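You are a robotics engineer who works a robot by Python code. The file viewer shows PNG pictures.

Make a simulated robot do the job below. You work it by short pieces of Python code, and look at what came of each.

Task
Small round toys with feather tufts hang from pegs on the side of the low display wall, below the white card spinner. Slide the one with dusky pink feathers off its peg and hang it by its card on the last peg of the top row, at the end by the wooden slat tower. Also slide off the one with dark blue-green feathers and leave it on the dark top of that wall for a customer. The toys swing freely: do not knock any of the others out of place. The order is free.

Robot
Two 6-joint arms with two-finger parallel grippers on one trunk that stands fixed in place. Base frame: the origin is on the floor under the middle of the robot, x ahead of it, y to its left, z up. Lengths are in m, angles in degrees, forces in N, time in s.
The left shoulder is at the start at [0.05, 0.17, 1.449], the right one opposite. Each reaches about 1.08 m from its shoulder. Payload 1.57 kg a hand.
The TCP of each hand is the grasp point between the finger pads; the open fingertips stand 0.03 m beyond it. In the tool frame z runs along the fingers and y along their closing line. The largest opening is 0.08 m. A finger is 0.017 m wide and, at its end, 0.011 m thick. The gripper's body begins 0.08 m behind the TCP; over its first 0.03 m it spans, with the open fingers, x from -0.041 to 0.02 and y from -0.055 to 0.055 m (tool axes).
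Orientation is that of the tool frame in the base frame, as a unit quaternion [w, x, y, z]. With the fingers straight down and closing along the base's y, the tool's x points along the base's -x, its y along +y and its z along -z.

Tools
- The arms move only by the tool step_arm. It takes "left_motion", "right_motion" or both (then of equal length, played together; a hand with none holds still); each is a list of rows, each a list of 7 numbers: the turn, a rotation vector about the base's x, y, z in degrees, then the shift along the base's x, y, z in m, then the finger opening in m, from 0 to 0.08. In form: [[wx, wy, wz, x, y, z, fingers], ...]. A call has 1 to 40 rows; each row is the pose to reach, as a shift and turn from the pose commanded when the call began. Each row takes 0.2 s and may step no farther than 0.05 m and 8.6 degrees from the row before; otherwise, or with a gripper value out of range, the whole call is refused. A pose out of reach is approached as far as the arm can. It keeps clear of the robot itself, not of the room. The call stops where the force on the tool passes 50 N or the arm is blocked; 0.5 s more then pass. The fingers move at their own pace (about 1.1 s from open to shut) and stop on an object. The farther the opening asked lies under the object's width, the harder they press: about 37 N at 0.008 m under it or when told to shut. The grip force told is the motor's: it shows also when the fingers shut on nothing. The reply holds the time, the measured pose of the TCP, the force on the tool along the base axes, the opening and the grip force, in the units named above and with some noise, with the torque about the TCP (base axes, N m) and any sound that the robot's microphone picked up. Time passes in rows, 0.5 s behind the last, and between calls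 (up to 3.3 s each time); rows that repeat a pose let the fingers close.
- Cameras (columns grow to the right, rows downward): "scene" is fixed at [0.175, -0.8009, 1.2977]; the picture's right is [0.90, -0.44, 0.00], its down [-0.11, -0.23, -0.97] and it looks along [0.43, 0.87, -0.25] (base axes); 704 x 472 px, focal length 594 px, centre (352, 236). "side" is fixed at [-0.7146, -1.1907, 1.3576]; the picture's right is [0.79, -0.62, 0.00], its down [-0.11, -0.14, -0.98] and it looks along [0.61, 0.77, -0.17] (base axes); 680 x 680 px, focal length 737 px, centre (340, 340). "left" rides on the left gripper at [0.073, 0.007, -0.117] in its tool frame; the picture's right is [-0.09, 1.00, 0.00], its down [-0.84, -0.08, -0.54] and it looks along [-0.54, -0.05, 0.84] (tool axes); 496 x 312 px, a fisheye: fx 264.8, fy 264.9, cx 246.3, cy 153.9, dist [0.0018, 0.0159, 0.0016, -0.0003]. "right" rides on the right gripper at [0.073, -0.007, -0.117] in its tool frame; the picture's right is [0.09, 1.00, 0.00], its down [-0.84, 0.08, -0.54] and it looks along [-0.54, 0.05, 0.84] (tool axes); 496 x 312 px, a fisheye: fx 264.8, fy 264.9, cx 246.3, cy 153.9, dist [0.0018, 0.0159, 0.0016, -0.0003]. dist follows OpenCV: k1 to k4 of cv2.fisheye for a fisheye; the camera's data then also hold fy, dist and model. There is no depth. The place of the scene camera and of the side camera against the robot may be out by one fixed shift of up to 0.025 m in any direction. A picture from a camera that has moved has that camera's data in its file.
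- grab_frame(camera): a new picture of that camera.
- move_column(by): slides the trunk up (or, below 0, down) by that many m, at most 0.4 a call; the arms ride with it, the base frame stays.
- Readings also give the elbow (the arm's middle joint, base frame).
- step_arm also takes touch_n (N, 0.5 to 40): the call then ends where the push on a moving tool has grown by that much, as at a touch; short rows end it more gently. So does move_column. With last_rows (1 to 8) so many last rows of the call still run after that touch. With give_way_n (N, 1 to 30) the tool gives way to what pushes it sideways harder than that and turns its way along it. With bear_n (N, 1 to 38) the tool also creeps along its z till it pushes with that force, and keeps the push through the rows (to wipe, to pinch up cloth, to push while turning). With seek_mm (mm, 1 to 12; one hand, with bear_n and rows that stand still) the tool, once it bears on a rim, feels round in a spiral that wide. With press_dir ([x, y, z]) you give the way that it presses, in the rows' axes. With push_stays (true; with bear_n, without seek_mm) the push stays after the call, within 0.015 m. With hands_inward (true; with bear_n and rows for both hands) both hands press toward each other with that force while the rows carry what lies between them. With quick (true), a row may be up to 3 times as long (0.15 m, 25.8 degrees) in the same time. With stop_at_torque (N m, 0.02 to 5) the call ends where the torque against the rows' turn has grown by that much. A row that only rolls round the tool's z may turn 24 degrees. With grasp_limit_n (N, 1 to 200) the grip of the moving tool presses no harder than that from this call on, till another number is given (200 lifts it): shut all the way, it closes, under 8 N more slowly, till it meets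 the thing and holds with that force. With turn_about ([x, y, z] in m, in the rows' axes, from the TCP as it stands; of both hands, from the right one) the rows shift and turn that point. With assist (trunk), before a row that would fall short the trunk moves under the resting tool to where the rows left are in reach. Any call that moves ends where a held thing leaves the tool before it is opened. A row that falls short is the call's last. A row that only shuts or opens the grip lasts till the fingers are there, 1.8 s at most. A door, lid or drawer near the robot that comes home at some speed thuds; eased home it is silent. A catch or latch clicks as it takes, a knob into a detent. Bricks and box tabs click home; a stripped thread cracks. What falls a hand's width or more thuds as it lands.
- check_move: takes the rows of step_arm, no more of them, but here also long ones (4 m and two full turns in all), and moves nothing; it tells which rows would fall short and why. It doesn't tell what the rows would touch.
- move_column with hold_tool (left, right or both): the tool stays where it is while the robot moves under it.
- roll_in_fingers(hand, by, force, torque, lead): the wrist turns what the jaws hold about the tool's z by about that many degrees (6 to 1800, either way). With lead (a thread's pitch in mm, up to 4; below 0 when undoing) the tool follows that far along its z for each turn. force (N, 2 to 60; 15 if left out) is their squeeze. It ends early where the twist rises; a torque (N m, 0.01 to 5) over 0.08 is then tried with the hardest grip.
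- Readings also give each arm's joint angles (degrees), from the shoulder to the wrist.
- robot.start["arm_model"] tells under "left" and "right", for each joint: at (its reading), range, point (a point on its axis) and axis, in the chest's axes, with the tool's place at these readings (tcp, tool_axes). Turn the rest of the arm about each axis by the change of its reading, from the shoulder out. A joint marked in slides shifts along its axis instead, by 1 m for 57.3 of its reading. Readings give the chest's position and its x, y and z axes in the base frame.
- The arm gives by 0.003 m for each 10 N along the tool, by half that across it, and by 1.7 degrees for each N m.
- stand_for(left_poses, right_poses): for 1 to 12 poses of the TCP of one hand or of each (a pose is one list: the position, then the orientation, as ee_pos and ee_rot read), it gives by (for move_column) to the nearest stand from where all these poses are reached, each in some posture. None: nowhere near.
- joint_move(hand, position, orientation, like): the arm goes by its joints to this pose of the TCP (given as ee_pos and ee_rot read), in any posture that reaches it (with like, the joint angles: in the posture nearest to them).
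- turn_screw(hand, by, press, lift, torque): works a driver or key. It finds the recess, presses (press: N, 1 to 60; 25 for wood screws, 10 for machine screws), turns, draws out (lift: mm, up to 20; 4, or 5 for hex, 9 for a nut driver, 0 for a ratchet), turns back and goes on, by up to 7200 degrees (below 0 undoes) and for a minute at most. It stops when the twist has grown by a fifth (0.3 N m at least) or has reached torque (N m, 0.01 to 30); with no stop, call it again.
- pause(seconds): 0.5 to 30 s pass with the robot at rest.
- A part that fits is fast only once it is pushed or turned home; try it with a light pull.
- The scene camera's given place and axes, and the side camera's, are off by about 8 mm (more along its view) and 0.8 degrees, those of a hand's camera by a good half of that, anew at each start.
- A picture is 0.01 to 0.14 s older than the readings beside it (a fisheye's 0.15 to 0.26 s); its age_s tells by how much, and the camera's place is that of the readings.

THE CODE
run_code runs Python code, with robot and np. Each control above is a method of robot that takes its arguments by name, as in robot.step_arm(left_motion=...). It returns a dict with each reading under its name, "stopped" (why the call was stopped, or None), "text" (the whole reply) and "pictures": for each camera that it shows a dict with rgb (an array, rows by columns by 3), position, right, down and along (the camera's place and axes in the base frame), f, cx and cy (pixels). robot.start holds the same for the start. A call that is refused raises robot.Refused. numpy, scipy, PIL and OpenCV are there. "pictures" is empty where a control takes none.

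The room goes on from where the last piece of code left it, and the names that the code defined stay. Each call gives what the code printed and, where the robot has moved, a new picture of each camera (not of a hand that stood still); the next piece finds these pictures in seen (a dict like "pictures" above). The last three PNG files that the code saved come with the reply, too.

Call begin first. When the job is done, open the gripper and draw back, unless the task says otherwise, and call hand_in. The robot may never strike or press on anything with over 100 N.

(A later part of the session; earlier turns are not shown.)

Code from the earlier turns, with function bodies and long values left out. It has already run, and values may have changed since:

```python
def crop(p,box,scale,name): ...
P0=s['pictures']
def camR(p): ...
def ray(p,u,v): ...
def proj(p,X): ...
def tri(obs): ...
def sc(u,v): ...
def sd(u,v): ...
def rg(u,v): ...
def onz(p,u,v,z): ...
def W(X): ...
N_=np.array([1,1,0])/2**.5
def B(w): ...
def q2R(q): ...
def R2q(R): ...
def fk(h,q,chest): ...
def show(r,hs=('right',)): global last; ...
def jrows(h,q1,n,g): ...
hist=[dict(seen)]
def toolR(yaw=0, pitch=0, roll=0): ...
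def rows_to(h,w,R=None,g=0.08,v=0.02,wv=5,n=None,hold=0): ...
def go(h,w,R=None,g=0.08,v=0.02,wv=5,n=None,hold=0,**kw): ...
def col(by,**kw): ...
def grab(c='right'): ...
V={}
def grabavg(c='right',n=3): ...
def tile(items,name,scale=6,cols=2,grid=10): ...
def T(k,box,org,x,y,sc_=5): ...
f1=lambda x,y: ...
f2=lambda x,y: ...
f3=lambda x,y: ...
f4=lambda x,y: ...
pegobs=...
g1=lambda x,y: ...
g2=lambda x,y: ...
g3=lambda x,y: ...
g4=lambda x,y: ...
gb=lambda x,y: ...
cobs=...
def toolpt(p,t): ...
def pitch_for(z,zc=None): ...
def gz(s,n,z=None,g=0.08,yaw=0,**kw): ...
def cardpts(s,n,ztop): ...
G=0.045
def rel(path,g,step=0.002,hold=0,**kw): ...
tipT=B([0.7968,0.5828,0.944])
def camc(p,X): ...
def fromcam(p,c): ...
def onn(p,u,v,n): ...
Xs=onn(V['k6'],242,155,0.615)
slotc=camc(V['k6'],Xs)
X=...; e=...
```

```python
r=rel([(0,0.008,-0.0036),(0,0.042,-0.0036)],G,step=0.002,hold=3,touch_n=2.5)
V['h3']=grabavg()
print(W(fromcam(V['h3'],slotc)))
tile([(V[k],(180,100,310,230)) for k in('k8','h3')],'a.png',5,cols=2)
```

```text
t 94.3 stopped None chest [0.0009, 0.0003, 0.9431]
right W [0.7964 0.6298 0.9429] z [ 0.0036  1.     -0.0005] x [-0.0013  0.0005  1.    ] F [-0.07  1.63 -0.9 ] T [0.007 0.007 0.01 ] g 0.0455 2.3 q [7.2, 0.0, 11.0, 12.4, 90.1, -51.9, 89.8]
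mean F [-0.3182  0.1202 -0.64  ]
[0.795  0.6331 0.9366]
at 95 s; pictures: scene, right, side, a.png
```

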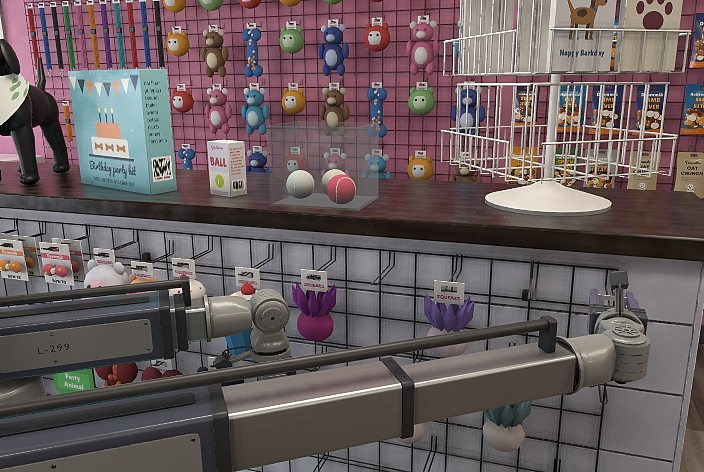

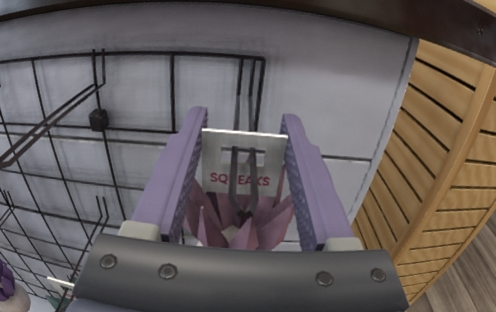

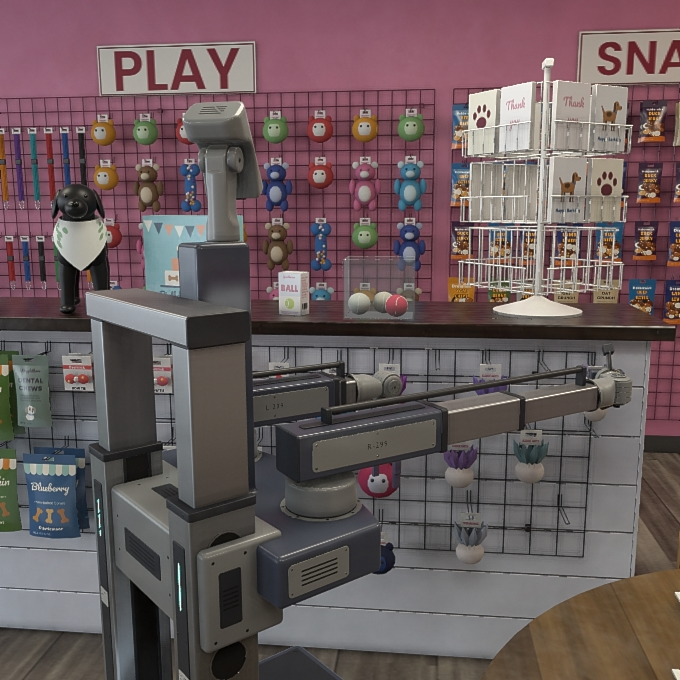

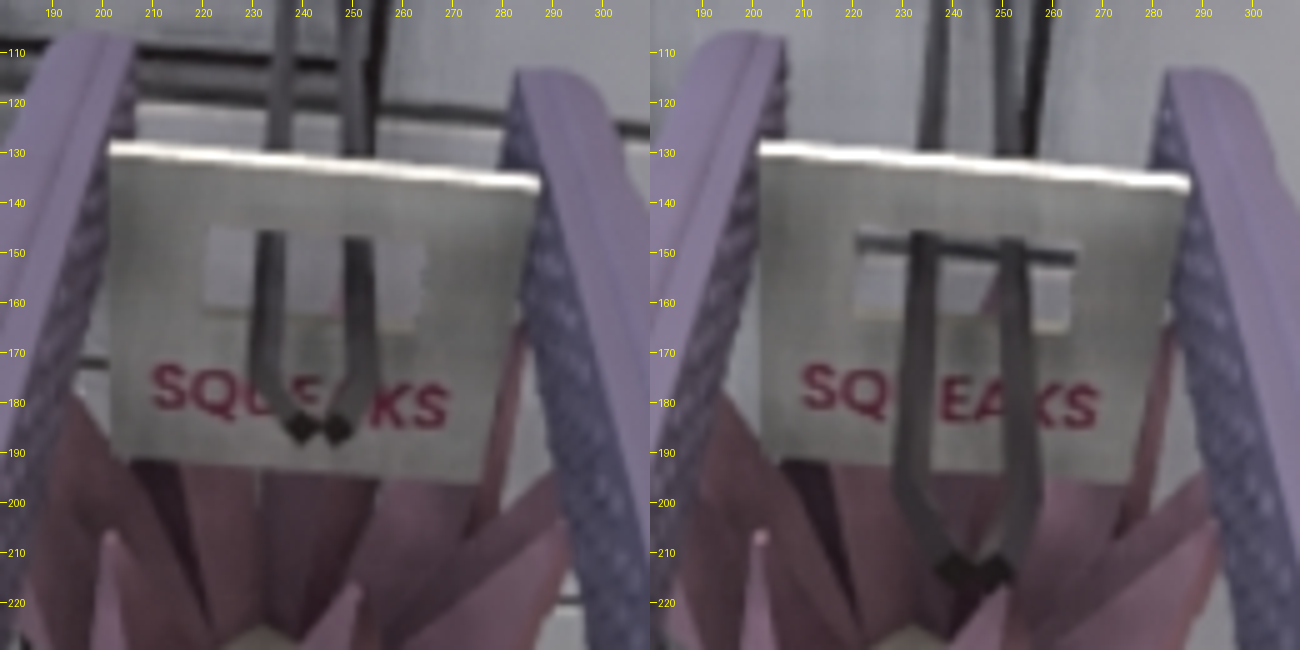

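```python
col(-0.004)
r=robot.pause(seconds=2); print('mean',W(r['right_mean force']))
r=robot.step_arm(right_motion=[[0,0,0,0,0,0,g] for g in (0.049,0.053,0.057,0.061,0.066,0.072,0.08,0.08,0.08)]); show(r)
V['h4']=grabavg()
r=rel([(0,-0.12,0)],0.08,step=0.006)
V['h5']=grabavg()
tile([(V['h4'],(150,90,340,240)),(V['h5'],(150,30,340,220))],'a.png',3,cols=2)
```

```text
t 95.5 stopped None chest [0.0002, 0.0001, 0.9389]
right W [0.7943 0.6314 0.942 ] z [0.005  1.     0.0026] x [-0.0011 -0.0026  1.    ] F [-0.21  1.91  5.6 ] T [0.028 0.014 0.01 ] g 0.0459 3.2 q [7.2, 0.0, 11.0, 12.4, 90.3, -51.9, 89.8]
mean [-0.6718  1.1667  4.47  ]
t 100.5 stopped None chest [0.0006, -0.0, 0.9388]
right W [0.7946 0.6316 0.9415] z [0.0094 1.     0.0018] x [ 0.0008 -0.0019  1.    ] F [-1.13  0.85 -0.4 ] T [-0.007 -0.007  0.01 ] g 0.0797 0.1 q [7.2, 0.0, 11.0, 12.4, 90.3, -51.8, 89.9]
t 105.5 stopped None chest [0.0005, -0.0001, 0.9388]
right W [0.798  0.51   0.9382] z [ 0.0068  1.     -0.0008] x [0.0018 0.0008 1.    ] F [-0.35 -0.07  0.3 ] T [ 0.014  0.    -0.01 ] g 0.0797 0.0 q [14.6, 0.0, 9.1, 10.4, 90.0, -59.3, 90.1]
at 106 s; pictures: scene, right, left, side, a.png
```

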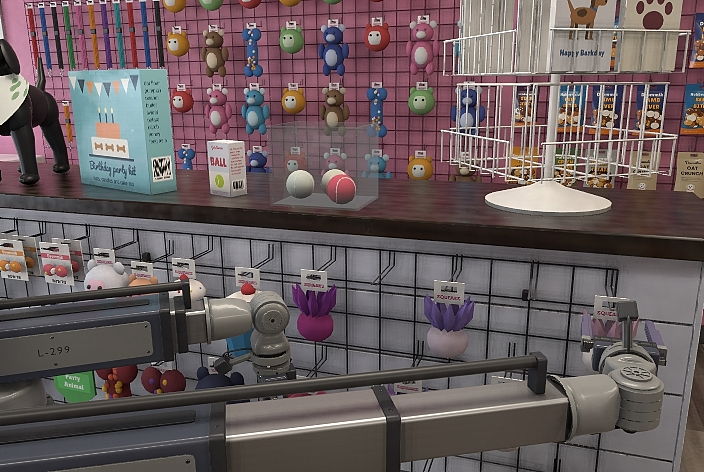

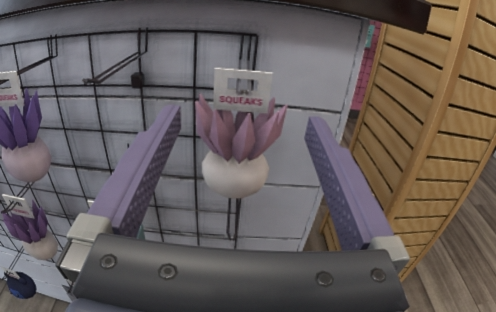

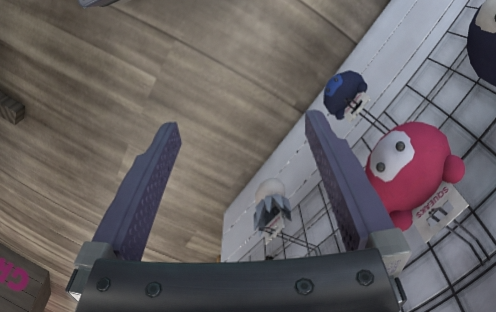

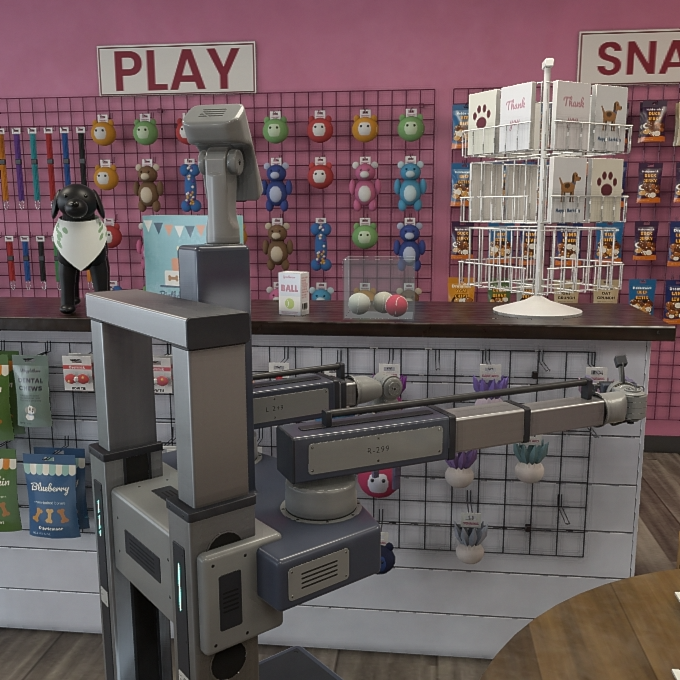

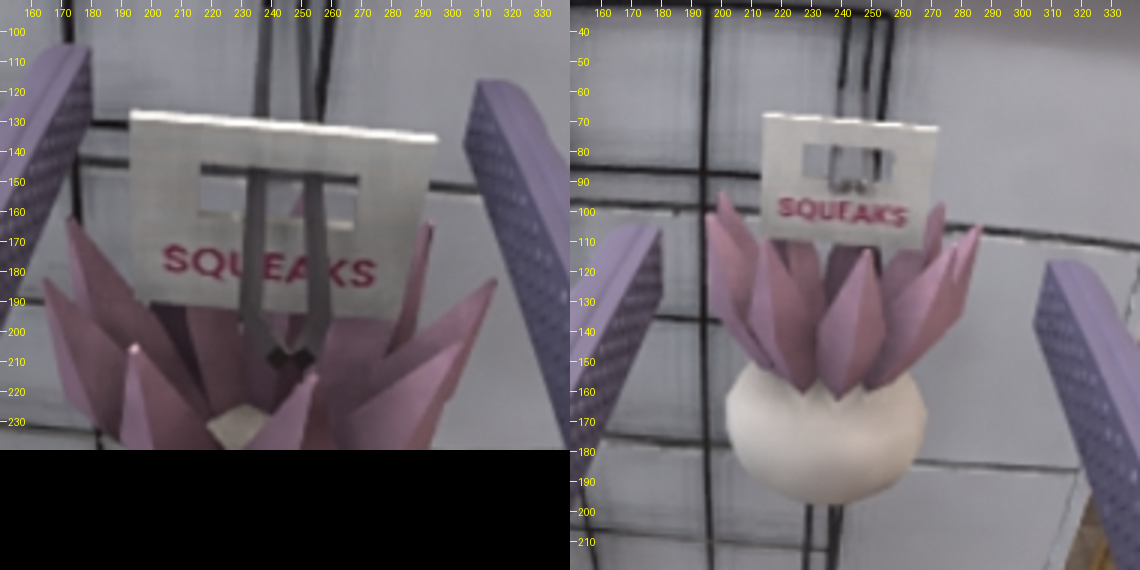

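```python
col(-0.173)
gz(0.69,0.51); V['t1']=grabavg()
gz(0.565,0.50); V['t2']=grabavg()
gz(0.627,0.52); V['t3']=grabavg()
gz(0.627,0.57,v=0.01); V['t4']=grabavg()
its=[]
for k in ['t1','t2','t3','t4']:
    c=proj(V[k],B([0.627,0.62,0.758])); its.append((V[k],(c[0]-65,c[1]-45,c[0]+65,c[1]+45)))
org=tile(its,'a.png',5); print(org)
crop(V['t3'],(0,0,496,312),2.5,'b.png')
```

```text
t 108.3 stopped None chest [0.0001, -0.0001, 0.7649]
right W [0.7973 0.5111 0.7653] z [0.0076 1.     0.    ] x [0. 0. 1.] F [0.71 0.71 0.2 ] T [ 0.     0.028 -0.01 ] g 0.0797 0.2 q [14.6, 0.0, 9.1, 10.4, 90.1, -59.2, 90.0]
t 110.9 stopped None chest [-0.0001, -0.0003, 0.7664]
right W [0.6886 0.5091 0.7649] z [-0.0008  1.     -0.0013] x [0.0005 0.0013 1.    ] F [-0.14  0.   -0.3 ] T [-0.014  0.     0.   ] g 0.0797 0.0 q [10.0, 0.0, 6.6, 7.8, 89.9, -55.1, 90.1]
t 113.8 stopped None chest [-0.0002, -0.0002, 0.7664]
right W [0.5658 0.4998 0.7666] z [-0.0014  1.      0.    ] x [0. 0. 1.] F [-0.35  0.92 -0.2 ] T [-0.007  0.007 -0.01 ] g 0.0797 0.1 q [3.4, 0.0, 3.7, 4.9, 90.1, -48.5, 90.0]
t 116.0 stopped None chest [-0.0001, -0.0003, 0.7664]
right W [0.6257 0.5202 0.7657] z [-0.0045  1.     -0.0002] x [0.0032 0.0002 1.    ] F [ 0.   0.  -0.7] T [0.007 0.007 0.03 ] g 0.0797 0.2 q [5.8, 0.0, 5.4, 6.6, 90.0, -50.9, 90.1]
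t 118.8 stopped None chest [-0.0001, -0.0003, 0.7664]
right W [0.6293 0.5702 0.7668] z [0.005  1.     0.0011] x [ 0.0026 -0.0011  1.    ] F [ 0.35  0.78 -0.4 ] T [-0.014 -0.028  0.02 ] g 0.0797 0.0 q [2.3, 0.0, 6.3, 7.5, 90.2, -47.0, 90.0]
[([113, 42], (0, 0)), ([242, 51], (650, 0)), ([178, 50], (0, 450)), ([176, 76], (650, 450))]
at 119 s; pictures: scene, right, left, side, a.png, b.png
```

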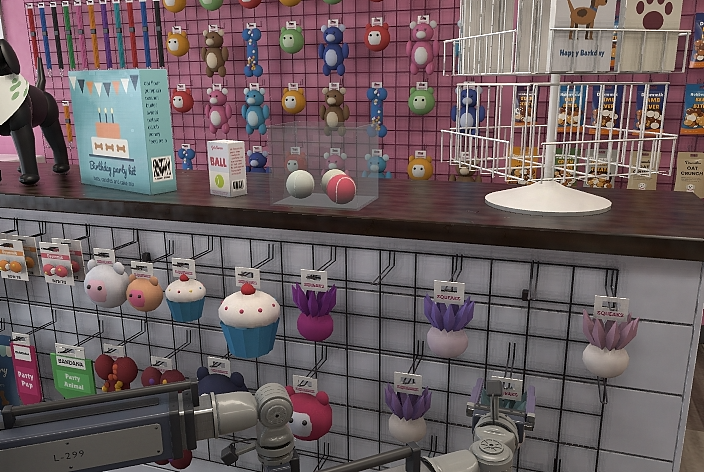

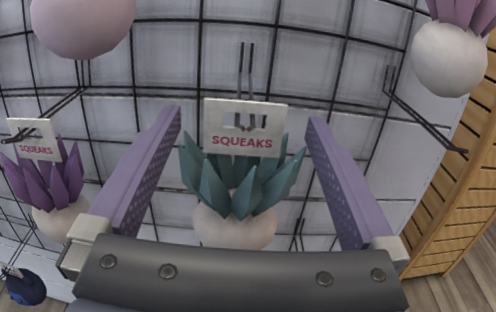

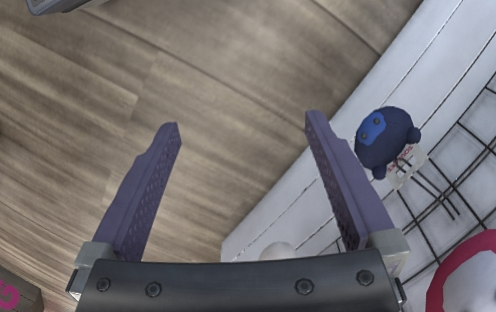

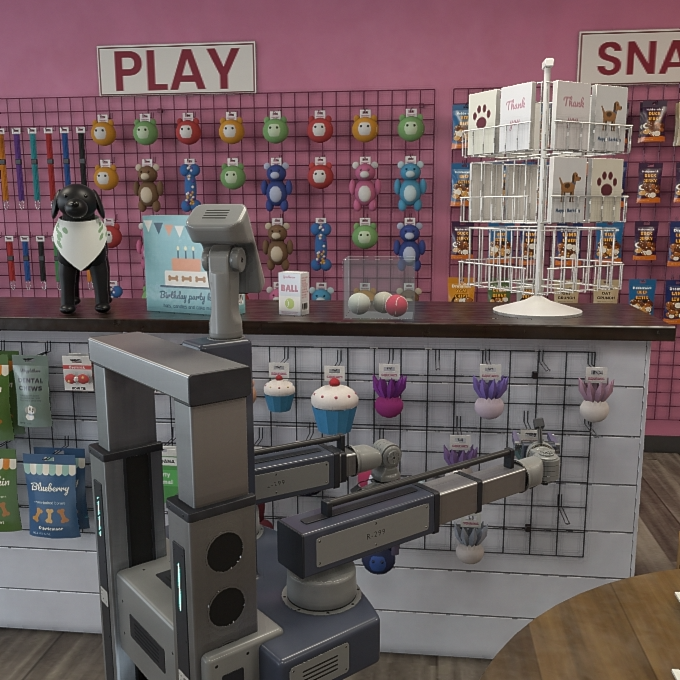

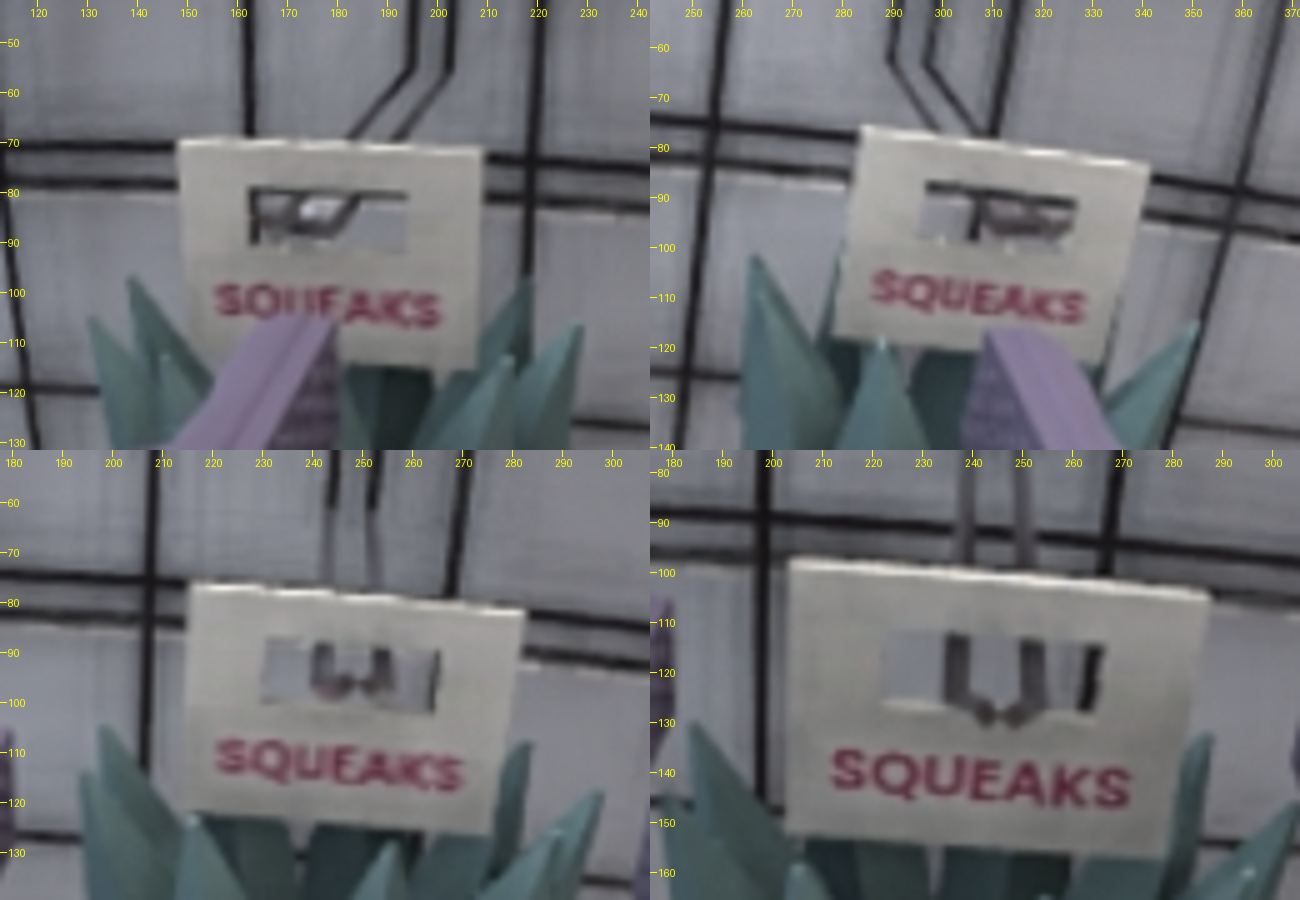

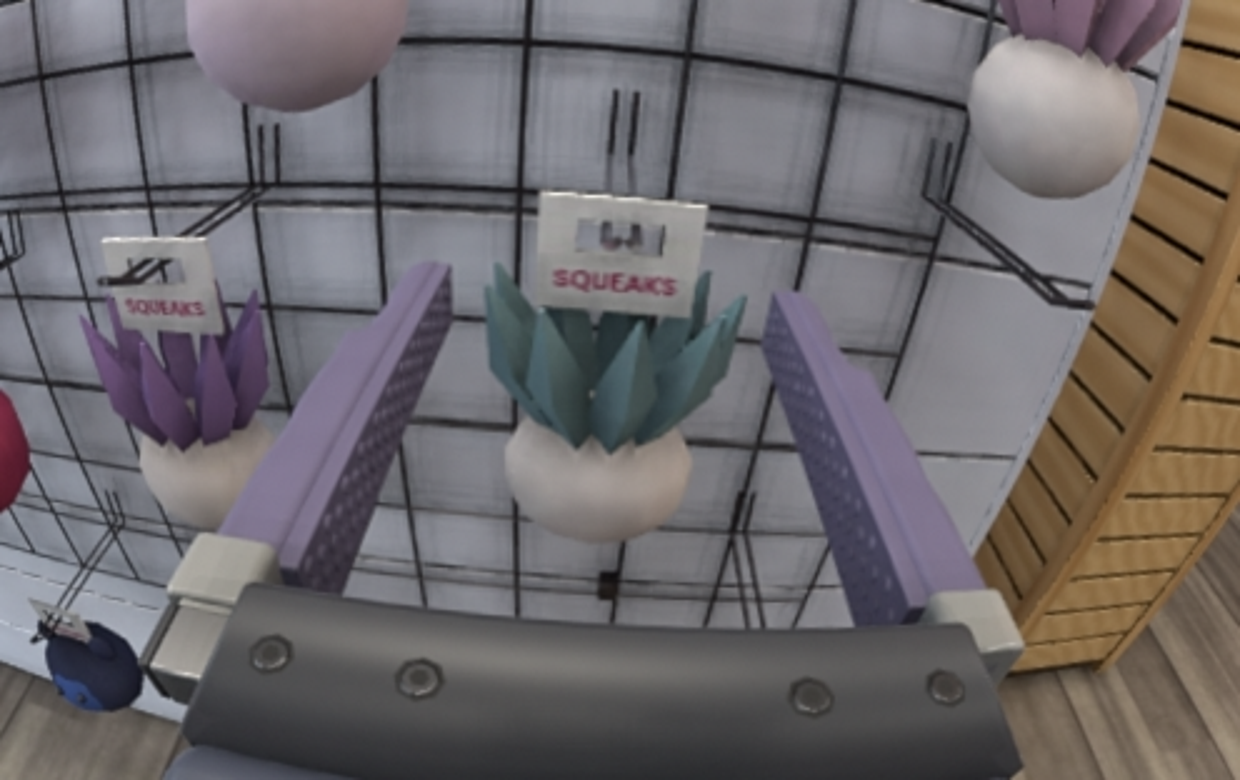

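```python
hs=[(lambda k,o:(lambda x,y:T(k,o[0],o[1],x,y)))(k,o) for k,o in zip(['t1','t2','t3','t4'],org)]
a,b,c,d=hs
tobs={'TL':[a(177,141),b(861,126),c(190,584),d(790,561)],'TR':[a(485,149),b(1151,163),c(526,610),d(1211,594)],
'BR':[a(475,369),b(1100,364),c(491,836),d(1168,858)],'BL':[b(833,336),c(186,812),d(787,835)],
'sTL':[a(249,187),b(926,181),c(265,636),d(884,631)],'sTR':[a(409,191),b(1077,200),c(441,649),d(1105,645)],
'tip':[a(268,218),b(1058,227),c(354,683),d(1000,715)],
'rootL':[a(410,68),b(890,60),c(331,508)],'rootR':[a(449,70),b(927,65),c(371,510)]}
for k,o in tobs.items():
    X,e=tri(o); print(k,W(X),e)
crop(hist[3]['right'],(0,0,496,230),2.8,'a.png')
crop(hist[2]['right'],(0,0,496,312),2.5,'b.png')
crop(P0['left'],(0,0,496,312),2.5,'c.png')
print([W(h['right']['position']) for h in hist])
```

```text
TL [0.6011 0.6148 0.7759] [0.7, 1.4, 1.8, 0.1]
TR [0.6572 0.6142 0.7765] [0.4, 1.4, 1.6, 0.4]
BR [0.657  0.6138 0.7342] [0.7, 1.4, 1.7, 0.3]
BL [0.602  0.6161 0.7327] [1.4, 1.8, 1.2]
sTL [0.6144 0.6142 0.7673] [0.4, 1.0, 1.4, 0.6]
sTR [0.6439 0.6141 0.7677] [0.5, 0.9, 1.4, 0.4]
tip [0.6288 0.5778 0.774 ] [0.6, 0.8, 1.3, 0.1]
rootL [0.6243 0.7225 0.7663] [0.8, 1.2, 2.0]
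rootR [0.6342 0.7228 0.7664] [0.7, 1.0, 1.6]
Traceback (most recent call last):
  File "code24", line 10, in <module>
    crop(hist[3]['right'],(0,0,496,230),2.8,'a.png')
         ~~~~^^^
IndexError: list index out of range
at 119 s; pictures: none, as the robot has not moved
```

```python
print([W(h['right']['position']) for h in hist])
crop(hist[2]['right'],(0,0,496,230),2.8,'a.png')
crop(hist[1]['right'],(0,0,496,312),2.5,'b.png')
crop(P0['left'],(0,0,496,312),2.5,'c.png')
```

```text
[array([0.5334, 0.1892, 1.3446]), array([0.6881, 0.3314, 1.5208]), array([0.7142, 0.3323, 1.2817])]
at 119 s; pictures: a.png, b.png, c.png
```

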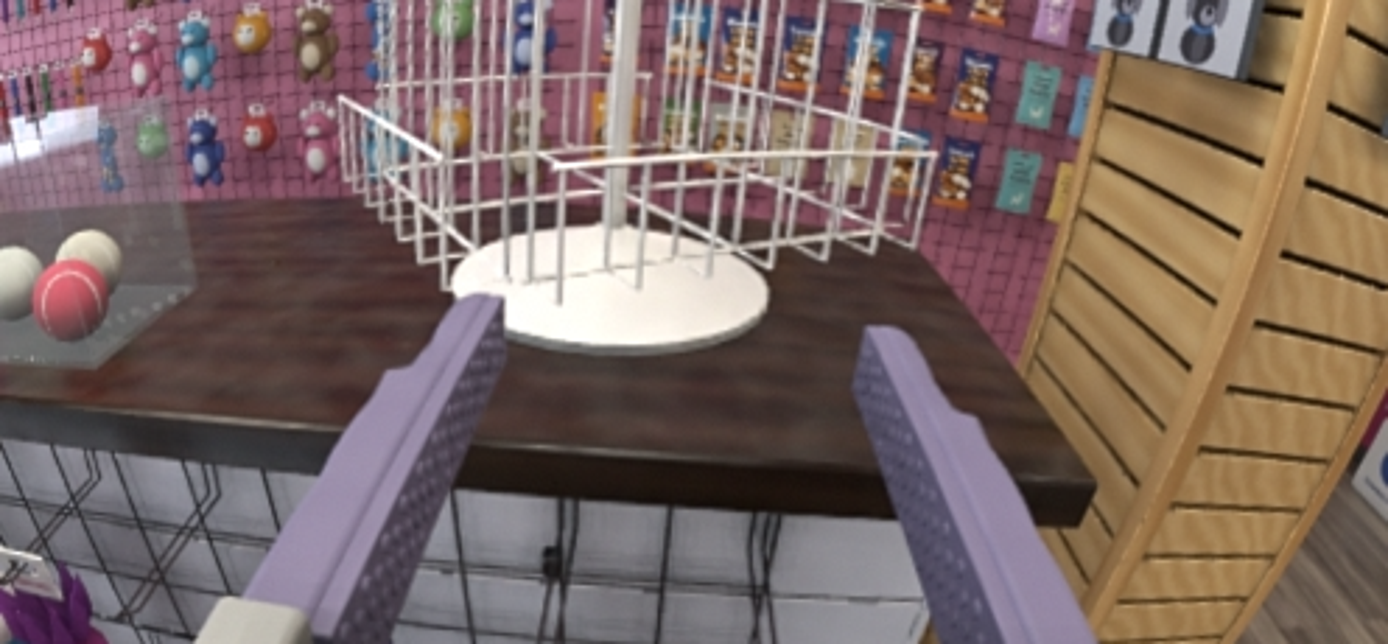

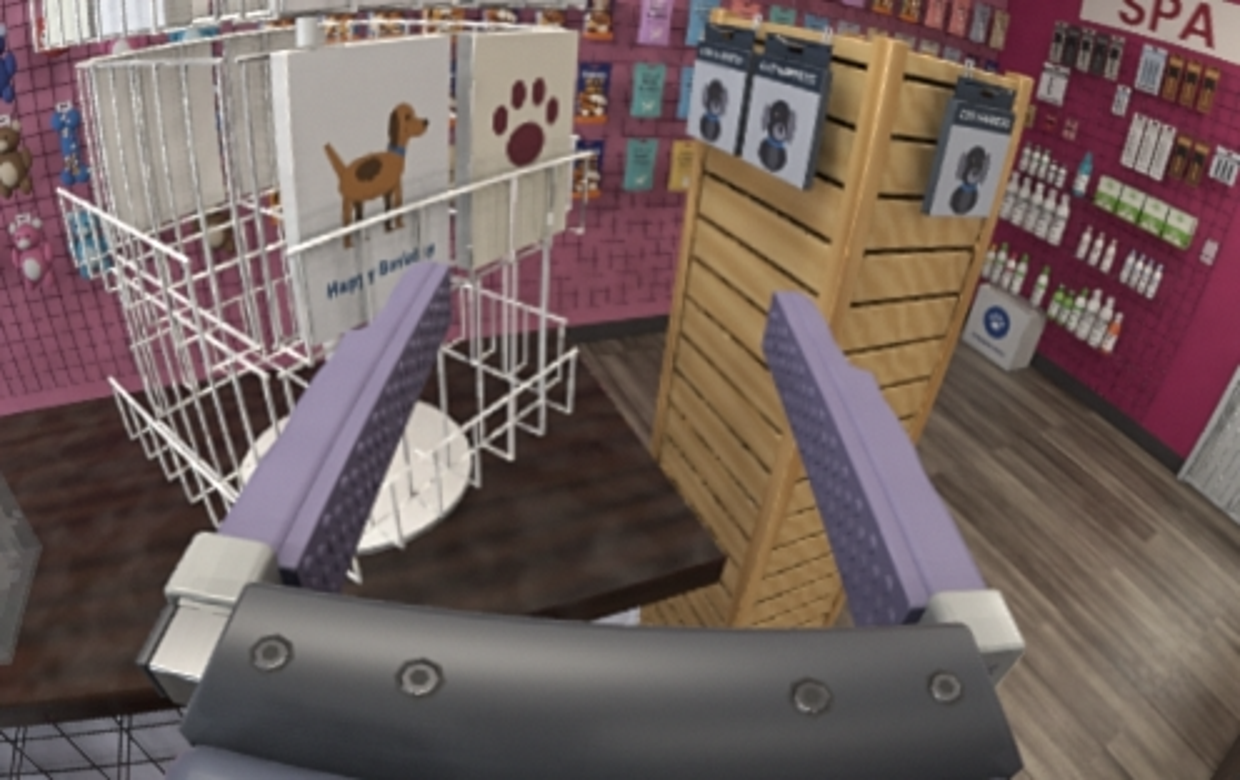

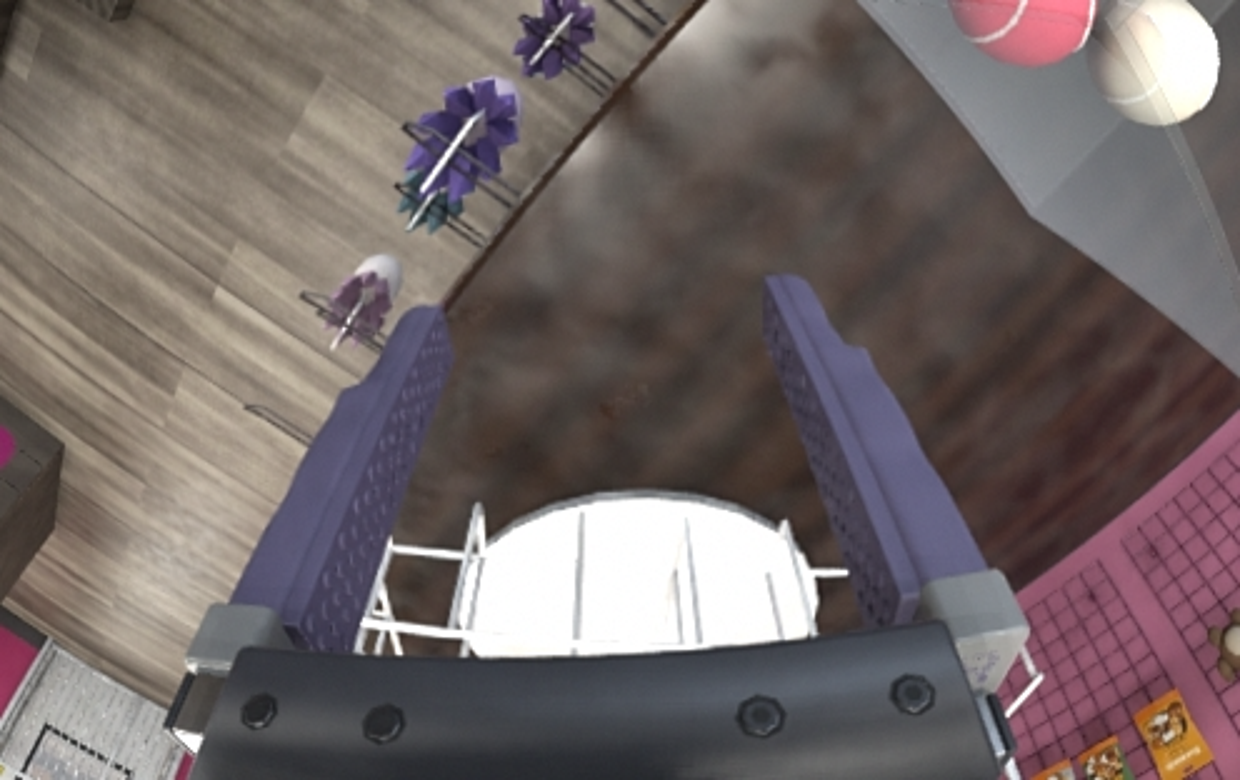

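```python
A_=lambda x,y:(hist[2]['right'],x/2.8-.5,y/2.8-.5); B_=lambda x,y:(hist[1]['right'],x/2.5-.5,y/2.5-.5); C_=lambda x,y:(P0['left'],x/2.5-.5,y/2.5-.5)
H_=lambda k,x,y:(V[k],x,y)
for k,o in {'basket far-left top':[A_(341,97),B_(112,378)],'basket right top':[A_(935,153),B_(577,348)],'basket front bottom':[A_(560,304),B_(358,580),C_(385,540)],
 'basket left-front bottom':[A_(445,288),C_(478,505)],
 'box back right':[A_(195,287),B_(42,545),C_(1033,214)],'counter corner':[A_(1096,481),B_(724,558),H_('peg_a',1072/2.5,18/2.5)],
 }.items():
    X,e=tri(o); print(k,W(X),e)
for nm,o in {'boxfront':A_(97,367),'edge':A_(300,422),'edge2':A_(700,455),'back':A_(250,201),'basefront':A_(610,352),'baseleft':A_(452,283)}.items(): print(nm,W(onz(*o,1.045)))
```

```text
basket far-left top [0.4405 0.916  1.2062] [1.2, 1.2]
basket right top [0.8987 0.8408 1.2064] [1.5, 1.5]
basket front bottom [0.6591 0.7008 1.1135] [8.4, 5.4, 6.1]
basket left-front bottom [0.5888 0.7217 1.1192] [0.3, 0.3]
box back right [0.3112 0.8528 1.0602] [1.5, 4.2, 2.7]
counter corner [0.9972 0.6692 1.0536] [1.6, 1.2, 2.8]
boxfront [0.2884 0.7312 1.045 ]
edge [0.5001 0.6816 1.045 ]
edge2 [0.7441 0.681  1.045 ]
back [0.1776 1.17   1.045 ]
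basefront [0.6821 0.8014 1.045 ]
baseleft [0.5344 0.9123 1.045 ]
at 119 s; pictures: none, as the robot has not moved
```

```python
gz(0.629,0.597,v=0.005,hold=2)
V['t5']=grabavg()
r=robot.step_arm(right_motion=[[0,0,0,0,0,0,g] for g in (0.074,0.068,0.063)],grasp_limit_n=14); show(r)
V['t6']=grabavg()
tile([(V[k],(160,80,330,210),proj(V[k],cardpts(0.6291,0.6143,0.7762))) for k in('t5','t6')],'a.png',4,cols=2)
```

```text
t 121.6 stopped None chest [-0.0001, -0.0002, 0.7664]
right W [0.6269 0.5979 0.7661] z [0.0063 1.     0.0036] x [-0.0061 -0.0036  1.    ] F [-0.64 -0.07  0.  ] T [-0.007 -0.007 -0.01 ] g 0.0797 0.1 q [0.5, 0.0, 6.8, 8.0, 90.4, -45.1, 89.4]
t 123.7 stopped None chest [-0.0001, -0.0002, 0.7664]
right W [0.6267 0.5974 0.7659] z [0.0049 1.     0.0042] x [-0.0048 -0.0041  1.    ] F [ 0.35 -0.35  0.2 ] T [ 0.007  0.021 -0.02 ] g 0.0651 0.1 q [0.6, 0.0, 6.8, 8.0, 90.3, -45.6, 89.5]
at 124 s; pictures: scene, right, side, a.png
```

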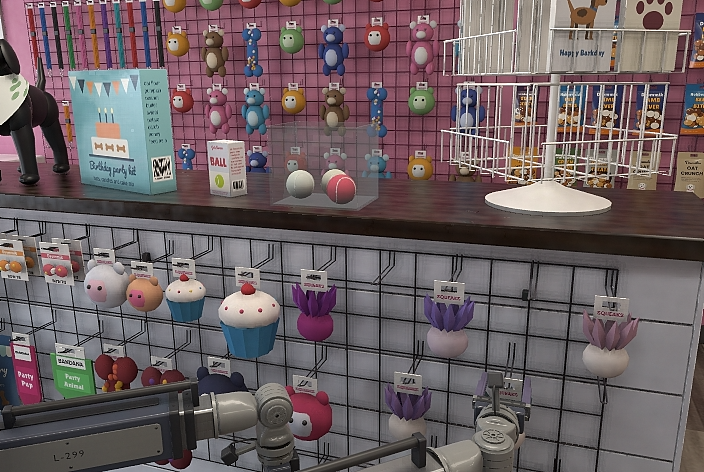

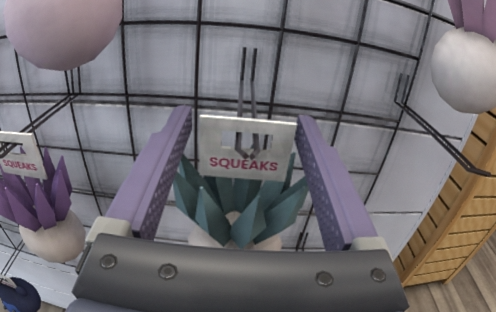

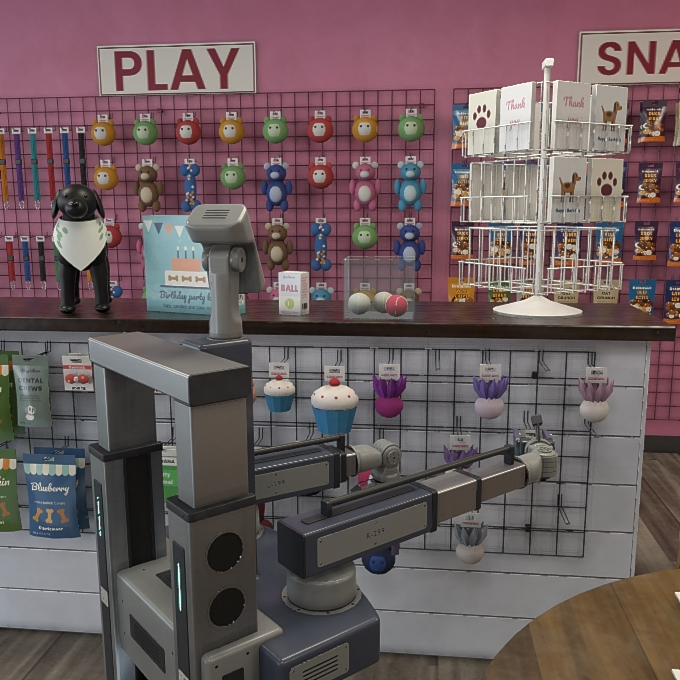

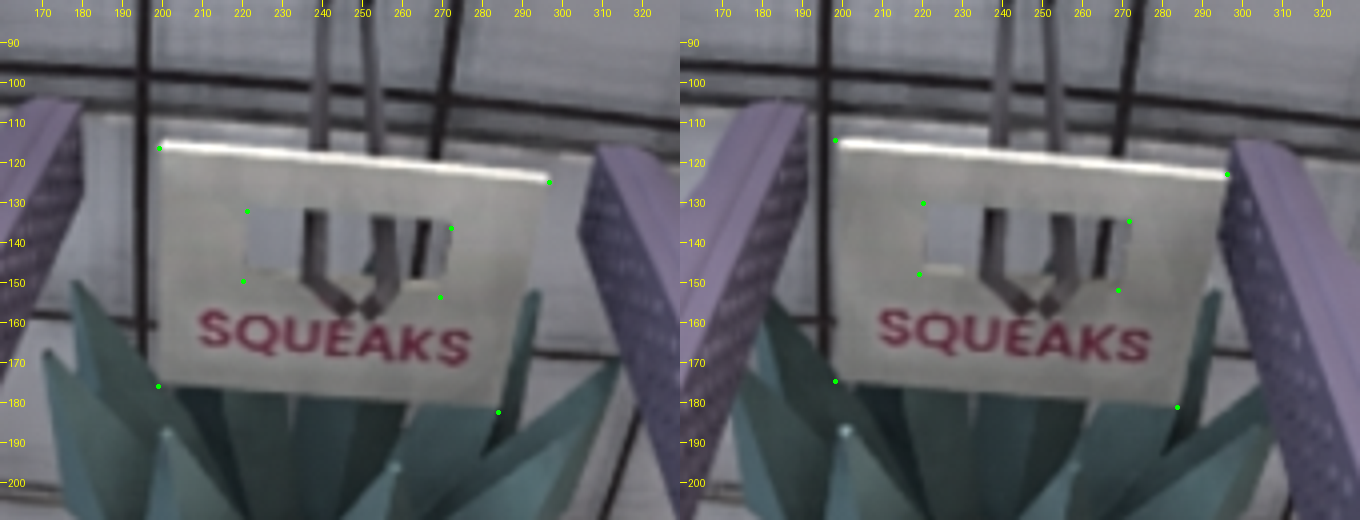

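```python
r=rel([(0.002,0,0)],0.063,hold=1)
r=robot.step_arm(right_motion=[[0,0,0,0,0,0,G]]*6,grasp_limit_n=14); show(r); print(r['right_mean force'])
V['t7']=grabavg()
col(0.004)
r=robot.pause(seconds=4); show(r); print(W(r['right_mean force']))
V['t8']=grabavg()
Xs=onn(V['t7'],243,141,0.6143); slotc2=camc(V['t7'],Xs); print(W(Xs),W(fromcam(V['t8'],slotc2)))
tile([(V[k],(180,90,310,210)) for k in('t7','t8')],'a.png',5,cols=2)
```

```text
t 124.9 stopped None chest [-0.0001, -0.0002, 0.7664]
right W [0.6285 0.5969 0.7654] z [0.0018 1.     0.0028] x [-0.0042 -0.0028  1.    ] F [ 0.35 -0.21 -0.8 ] T [ 0.    -0.014  0.03 ] g 0.0645 0.0 q [0.7, 0.0, 6.9, 8.1, 90.3, -45.7, 89.6]
mean F None
t 126.9 stopped None chest [-0.0001, -0.0002, 0.7664]
right W [0.6288 0.5972 0.7655] z [-0.0014  1.      0.0026] x [-0.0011 -0.0026  1.    ] F [ 0.   -0.57 -0.1 ] T [-0.007 -0.007 -0.01 ] g 0.0459 4.4 q [0.7, 0.0, 6.9, 8.1, 90.3, -45.8, 89.7]
[-0.04, -0.09, 0.32]
t 128.1 stopped None chest [-0.0009, 0.0001, 0.771]
right W [0.6283 0.5976 0.7702] z [-0.0014  1.      0.0026] x [-0.0011 -0.0026  1.    ] F [-0.35  0.21 -1.3 ] T [-0.028  0.     0.   ] g 0.0456 2.7 q [0.7, 0.0, 6.9, 8.1, 90.3, -45.7, 89.7]
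t 132.1 stopped None chest [-0.0008, 0.0001, 0.7709]
right W [0.6282 0.5976 0.7701] z [0.0018 1.     0.0039] x [-0.0016 -0.0039  1.    ] F [-0.07  0.35 -0.9 ] T [0.028 0.    0.   ] g 0.0456 2.2 q [0.7, 0.0, 6.9, 8.1, 90.3, -45.7, 89.7]
[-0.1838 -0.0707 -0.64  ]
[0.6301 0.6143 0.761 ] [0.6294 0.6155 0.7668]
at 133 s; pictures: scene, right, left, side, a.png
```

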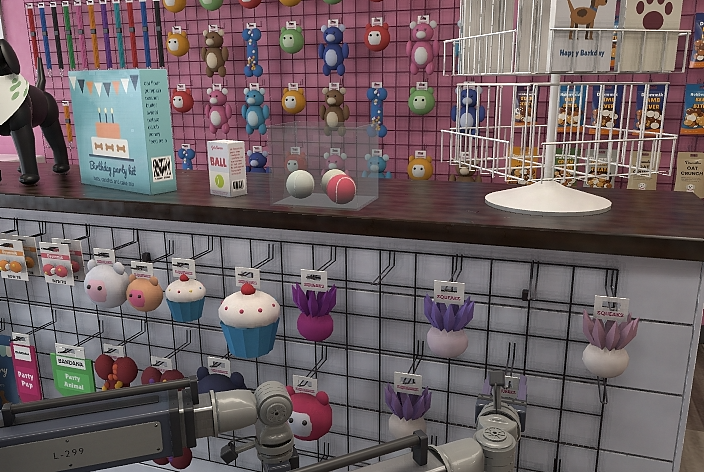

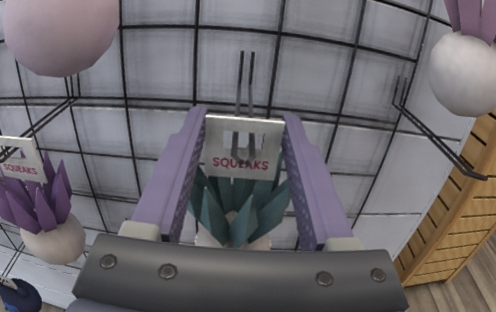

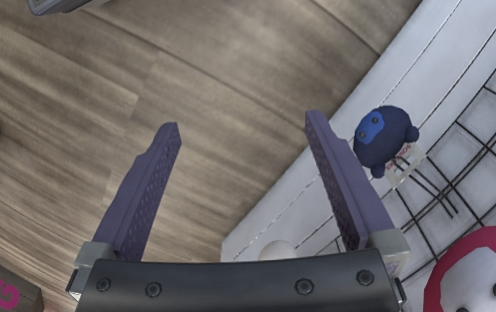

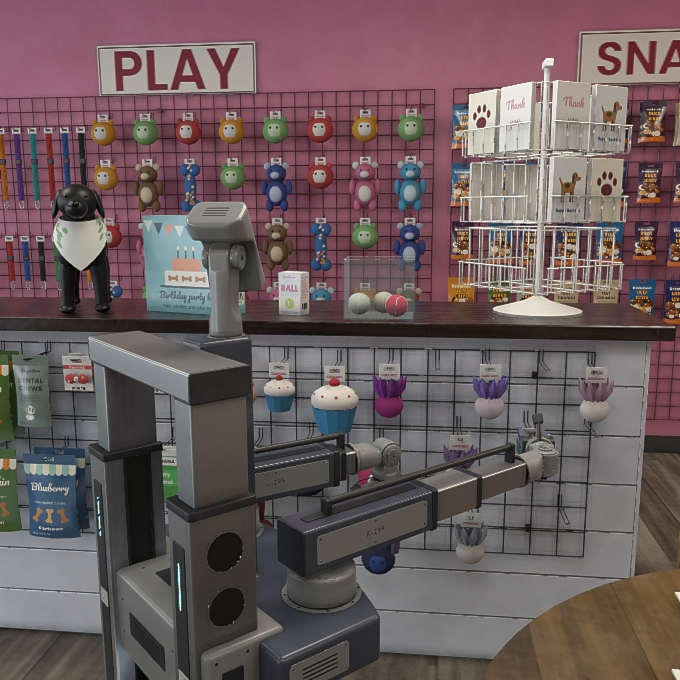

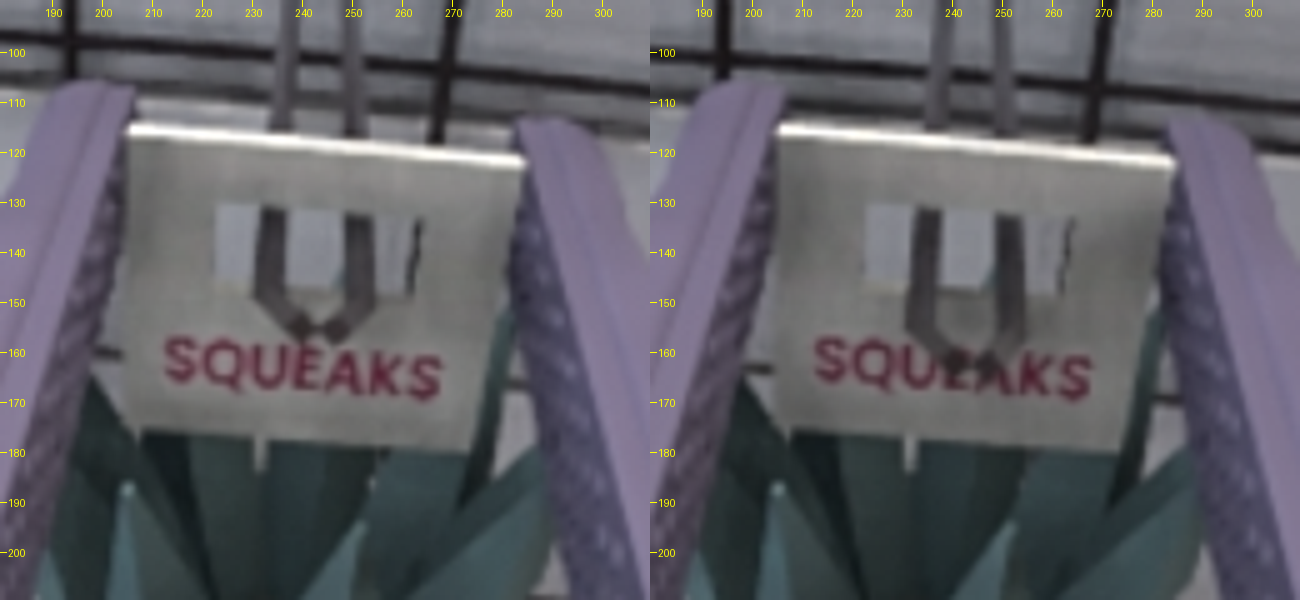

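```python
r=rel([(0,-0.017,0),(0,-0.027,0.004)],G,hold=3,touch_n=3)
V['t9']=grabavg()
if r['stopped'] is None and np.linalg.norm(r['right_mean force'])<1.5:
    r=rel([(0,-0.008,0.0033),(0,-0.022,0.004)],G,hold=3,touch_n=3)
V['t10']=grabavg()
tile([(V[k],(180,90,310,210)) for k in('t9','t10')],'a.png',5,cols=2)
```

```text
t 136.4 stopped None chest [-0.0009, -0.0, 0.7709]
right W [0.6286 0.5698 0.7747] z [-0.0027  0.9998  0.0214] x [-0.0073 -0.0215  0.9997] F [-0.28  0.99 -0.8 ] T [-0.007 -0.035  0.03 ] g 0.0456 2.3 q [2.4, 0.0, 6.4, 7.5, 91.7, -47.5, 88.5]
mean F [-0.2192  0.3041 -0.25  ]
t 140.3 stopped None chest [-0.0009, -0.0, 0.7709]
right W [0.6284 0.5499 0.7785] z [-0.0001  0.9992  0.0388] x [-0.0023 -0.0388  0.9992] F [ 0.21 -0.49 -0.2 ] T [ 0.021 -0.021 -0.01 ] g 0.0456 2.3 q [3.8, 0.0, 6.0, 7.1, 93.1, -48.9, 87.8]
mean F [ 0.0707  0.     -0.51  ]
at 141 s; pictures: scene, right, side, a.png
```

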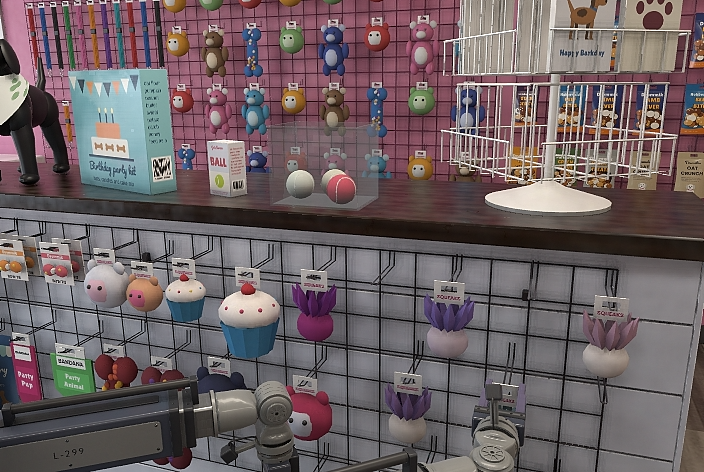

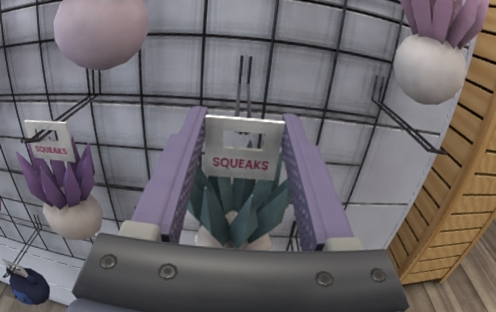

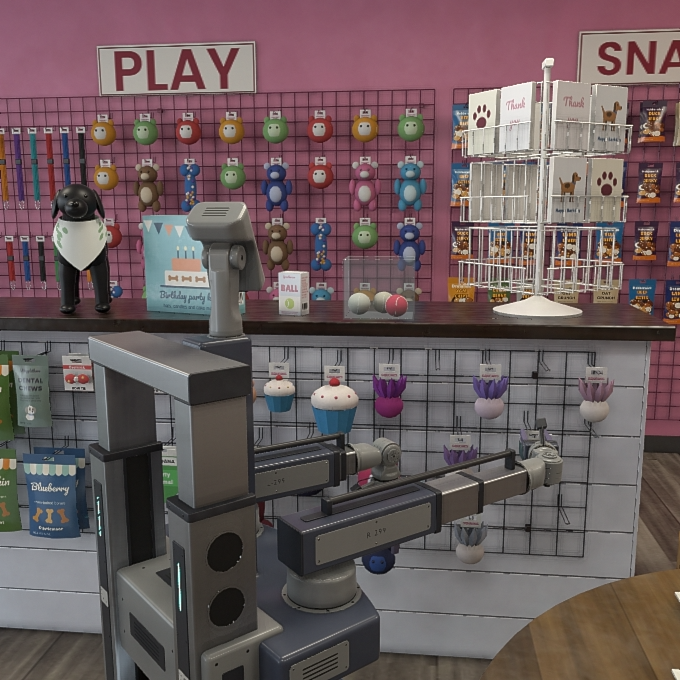

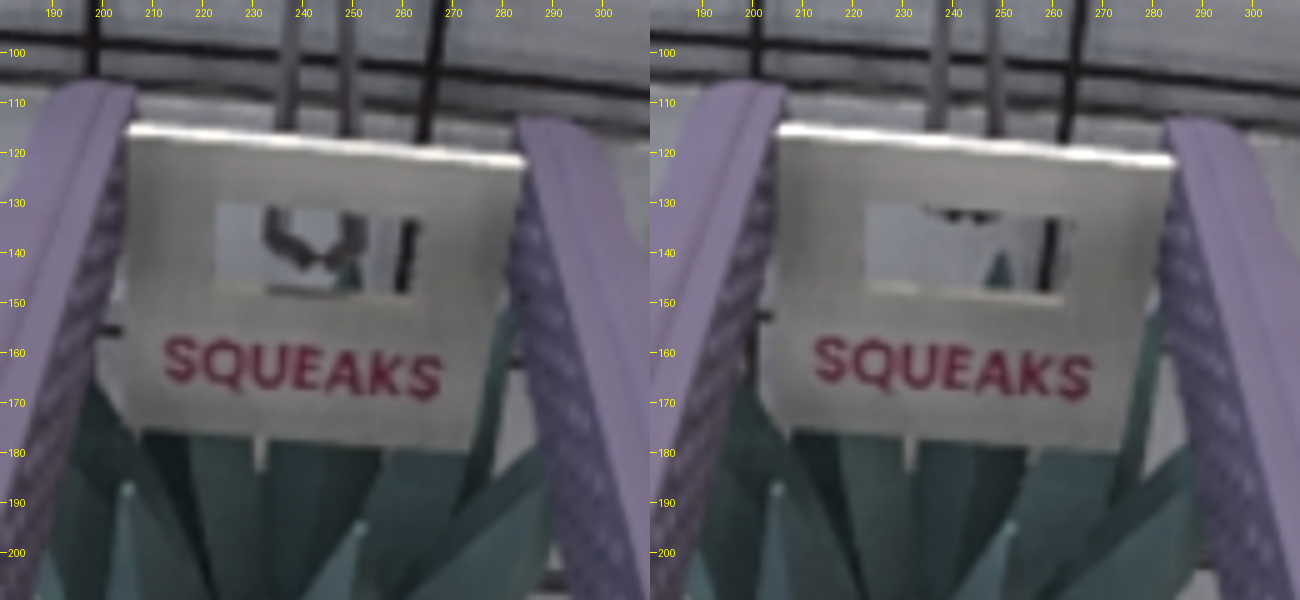

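```python
r=rel([(0,-0.085,-0.0075)],G,step=0.005,hold=2)
col(0.24)
V['u0']=grabavg()
col(0.24)
V['u1']=grabavg()
crop(V['u1'],(0,0,496,312),2.5,'a.png')
```

```text
t 144.9 stopped None chest [-0.0009, -0.0, 0.7709]
right W [0.6291 0.4622 0.7705] z [0.0005 1.     0.006 ] x [-0.004 -0.006  1.   ] F [ 0.28  0.85 -0.1 ] T [-0.007  0.021 -0.01 ] g 0.0456 2.1 q [10.3, 0.0, 4.5, 5.6, 90.4, -55.2, 89.6]
mean F [-0.1485  0.0778 -0.24  ]
t 148.0 stopped None chest [0.0015, -0.0009, 1.0107]
right W [0.6309 0.4636 1.0111] z [0.0036 1.     0.0062] x [-0.0072 -0.0062  1.    ] F [-1.27  0.   -0.4 ] T [-0.014  0.    -0.01 ] g 0.0456 2.3 q [10.3, 0.0, 4.5, 5.6, 90.4, -55.2, 89.4]
t 151.7 stopped None chest [0.0002, 0.0011, 1.2499]
right W [0.6305 0.4637 1.2513] z [0.0018 1.     0.0055] x [-0.0053 -0.0054  1.    ] F [ 0.35  0.78 -0.9 ] T [ 0.007 -0.007 -0.01 ] g 0.0456 1.9 q [10.3, 0.0, 4.5, 5.6, 90.5, -55.2, 89.4]
at 152 s; pictures: scene, right, left, side, a.png
```

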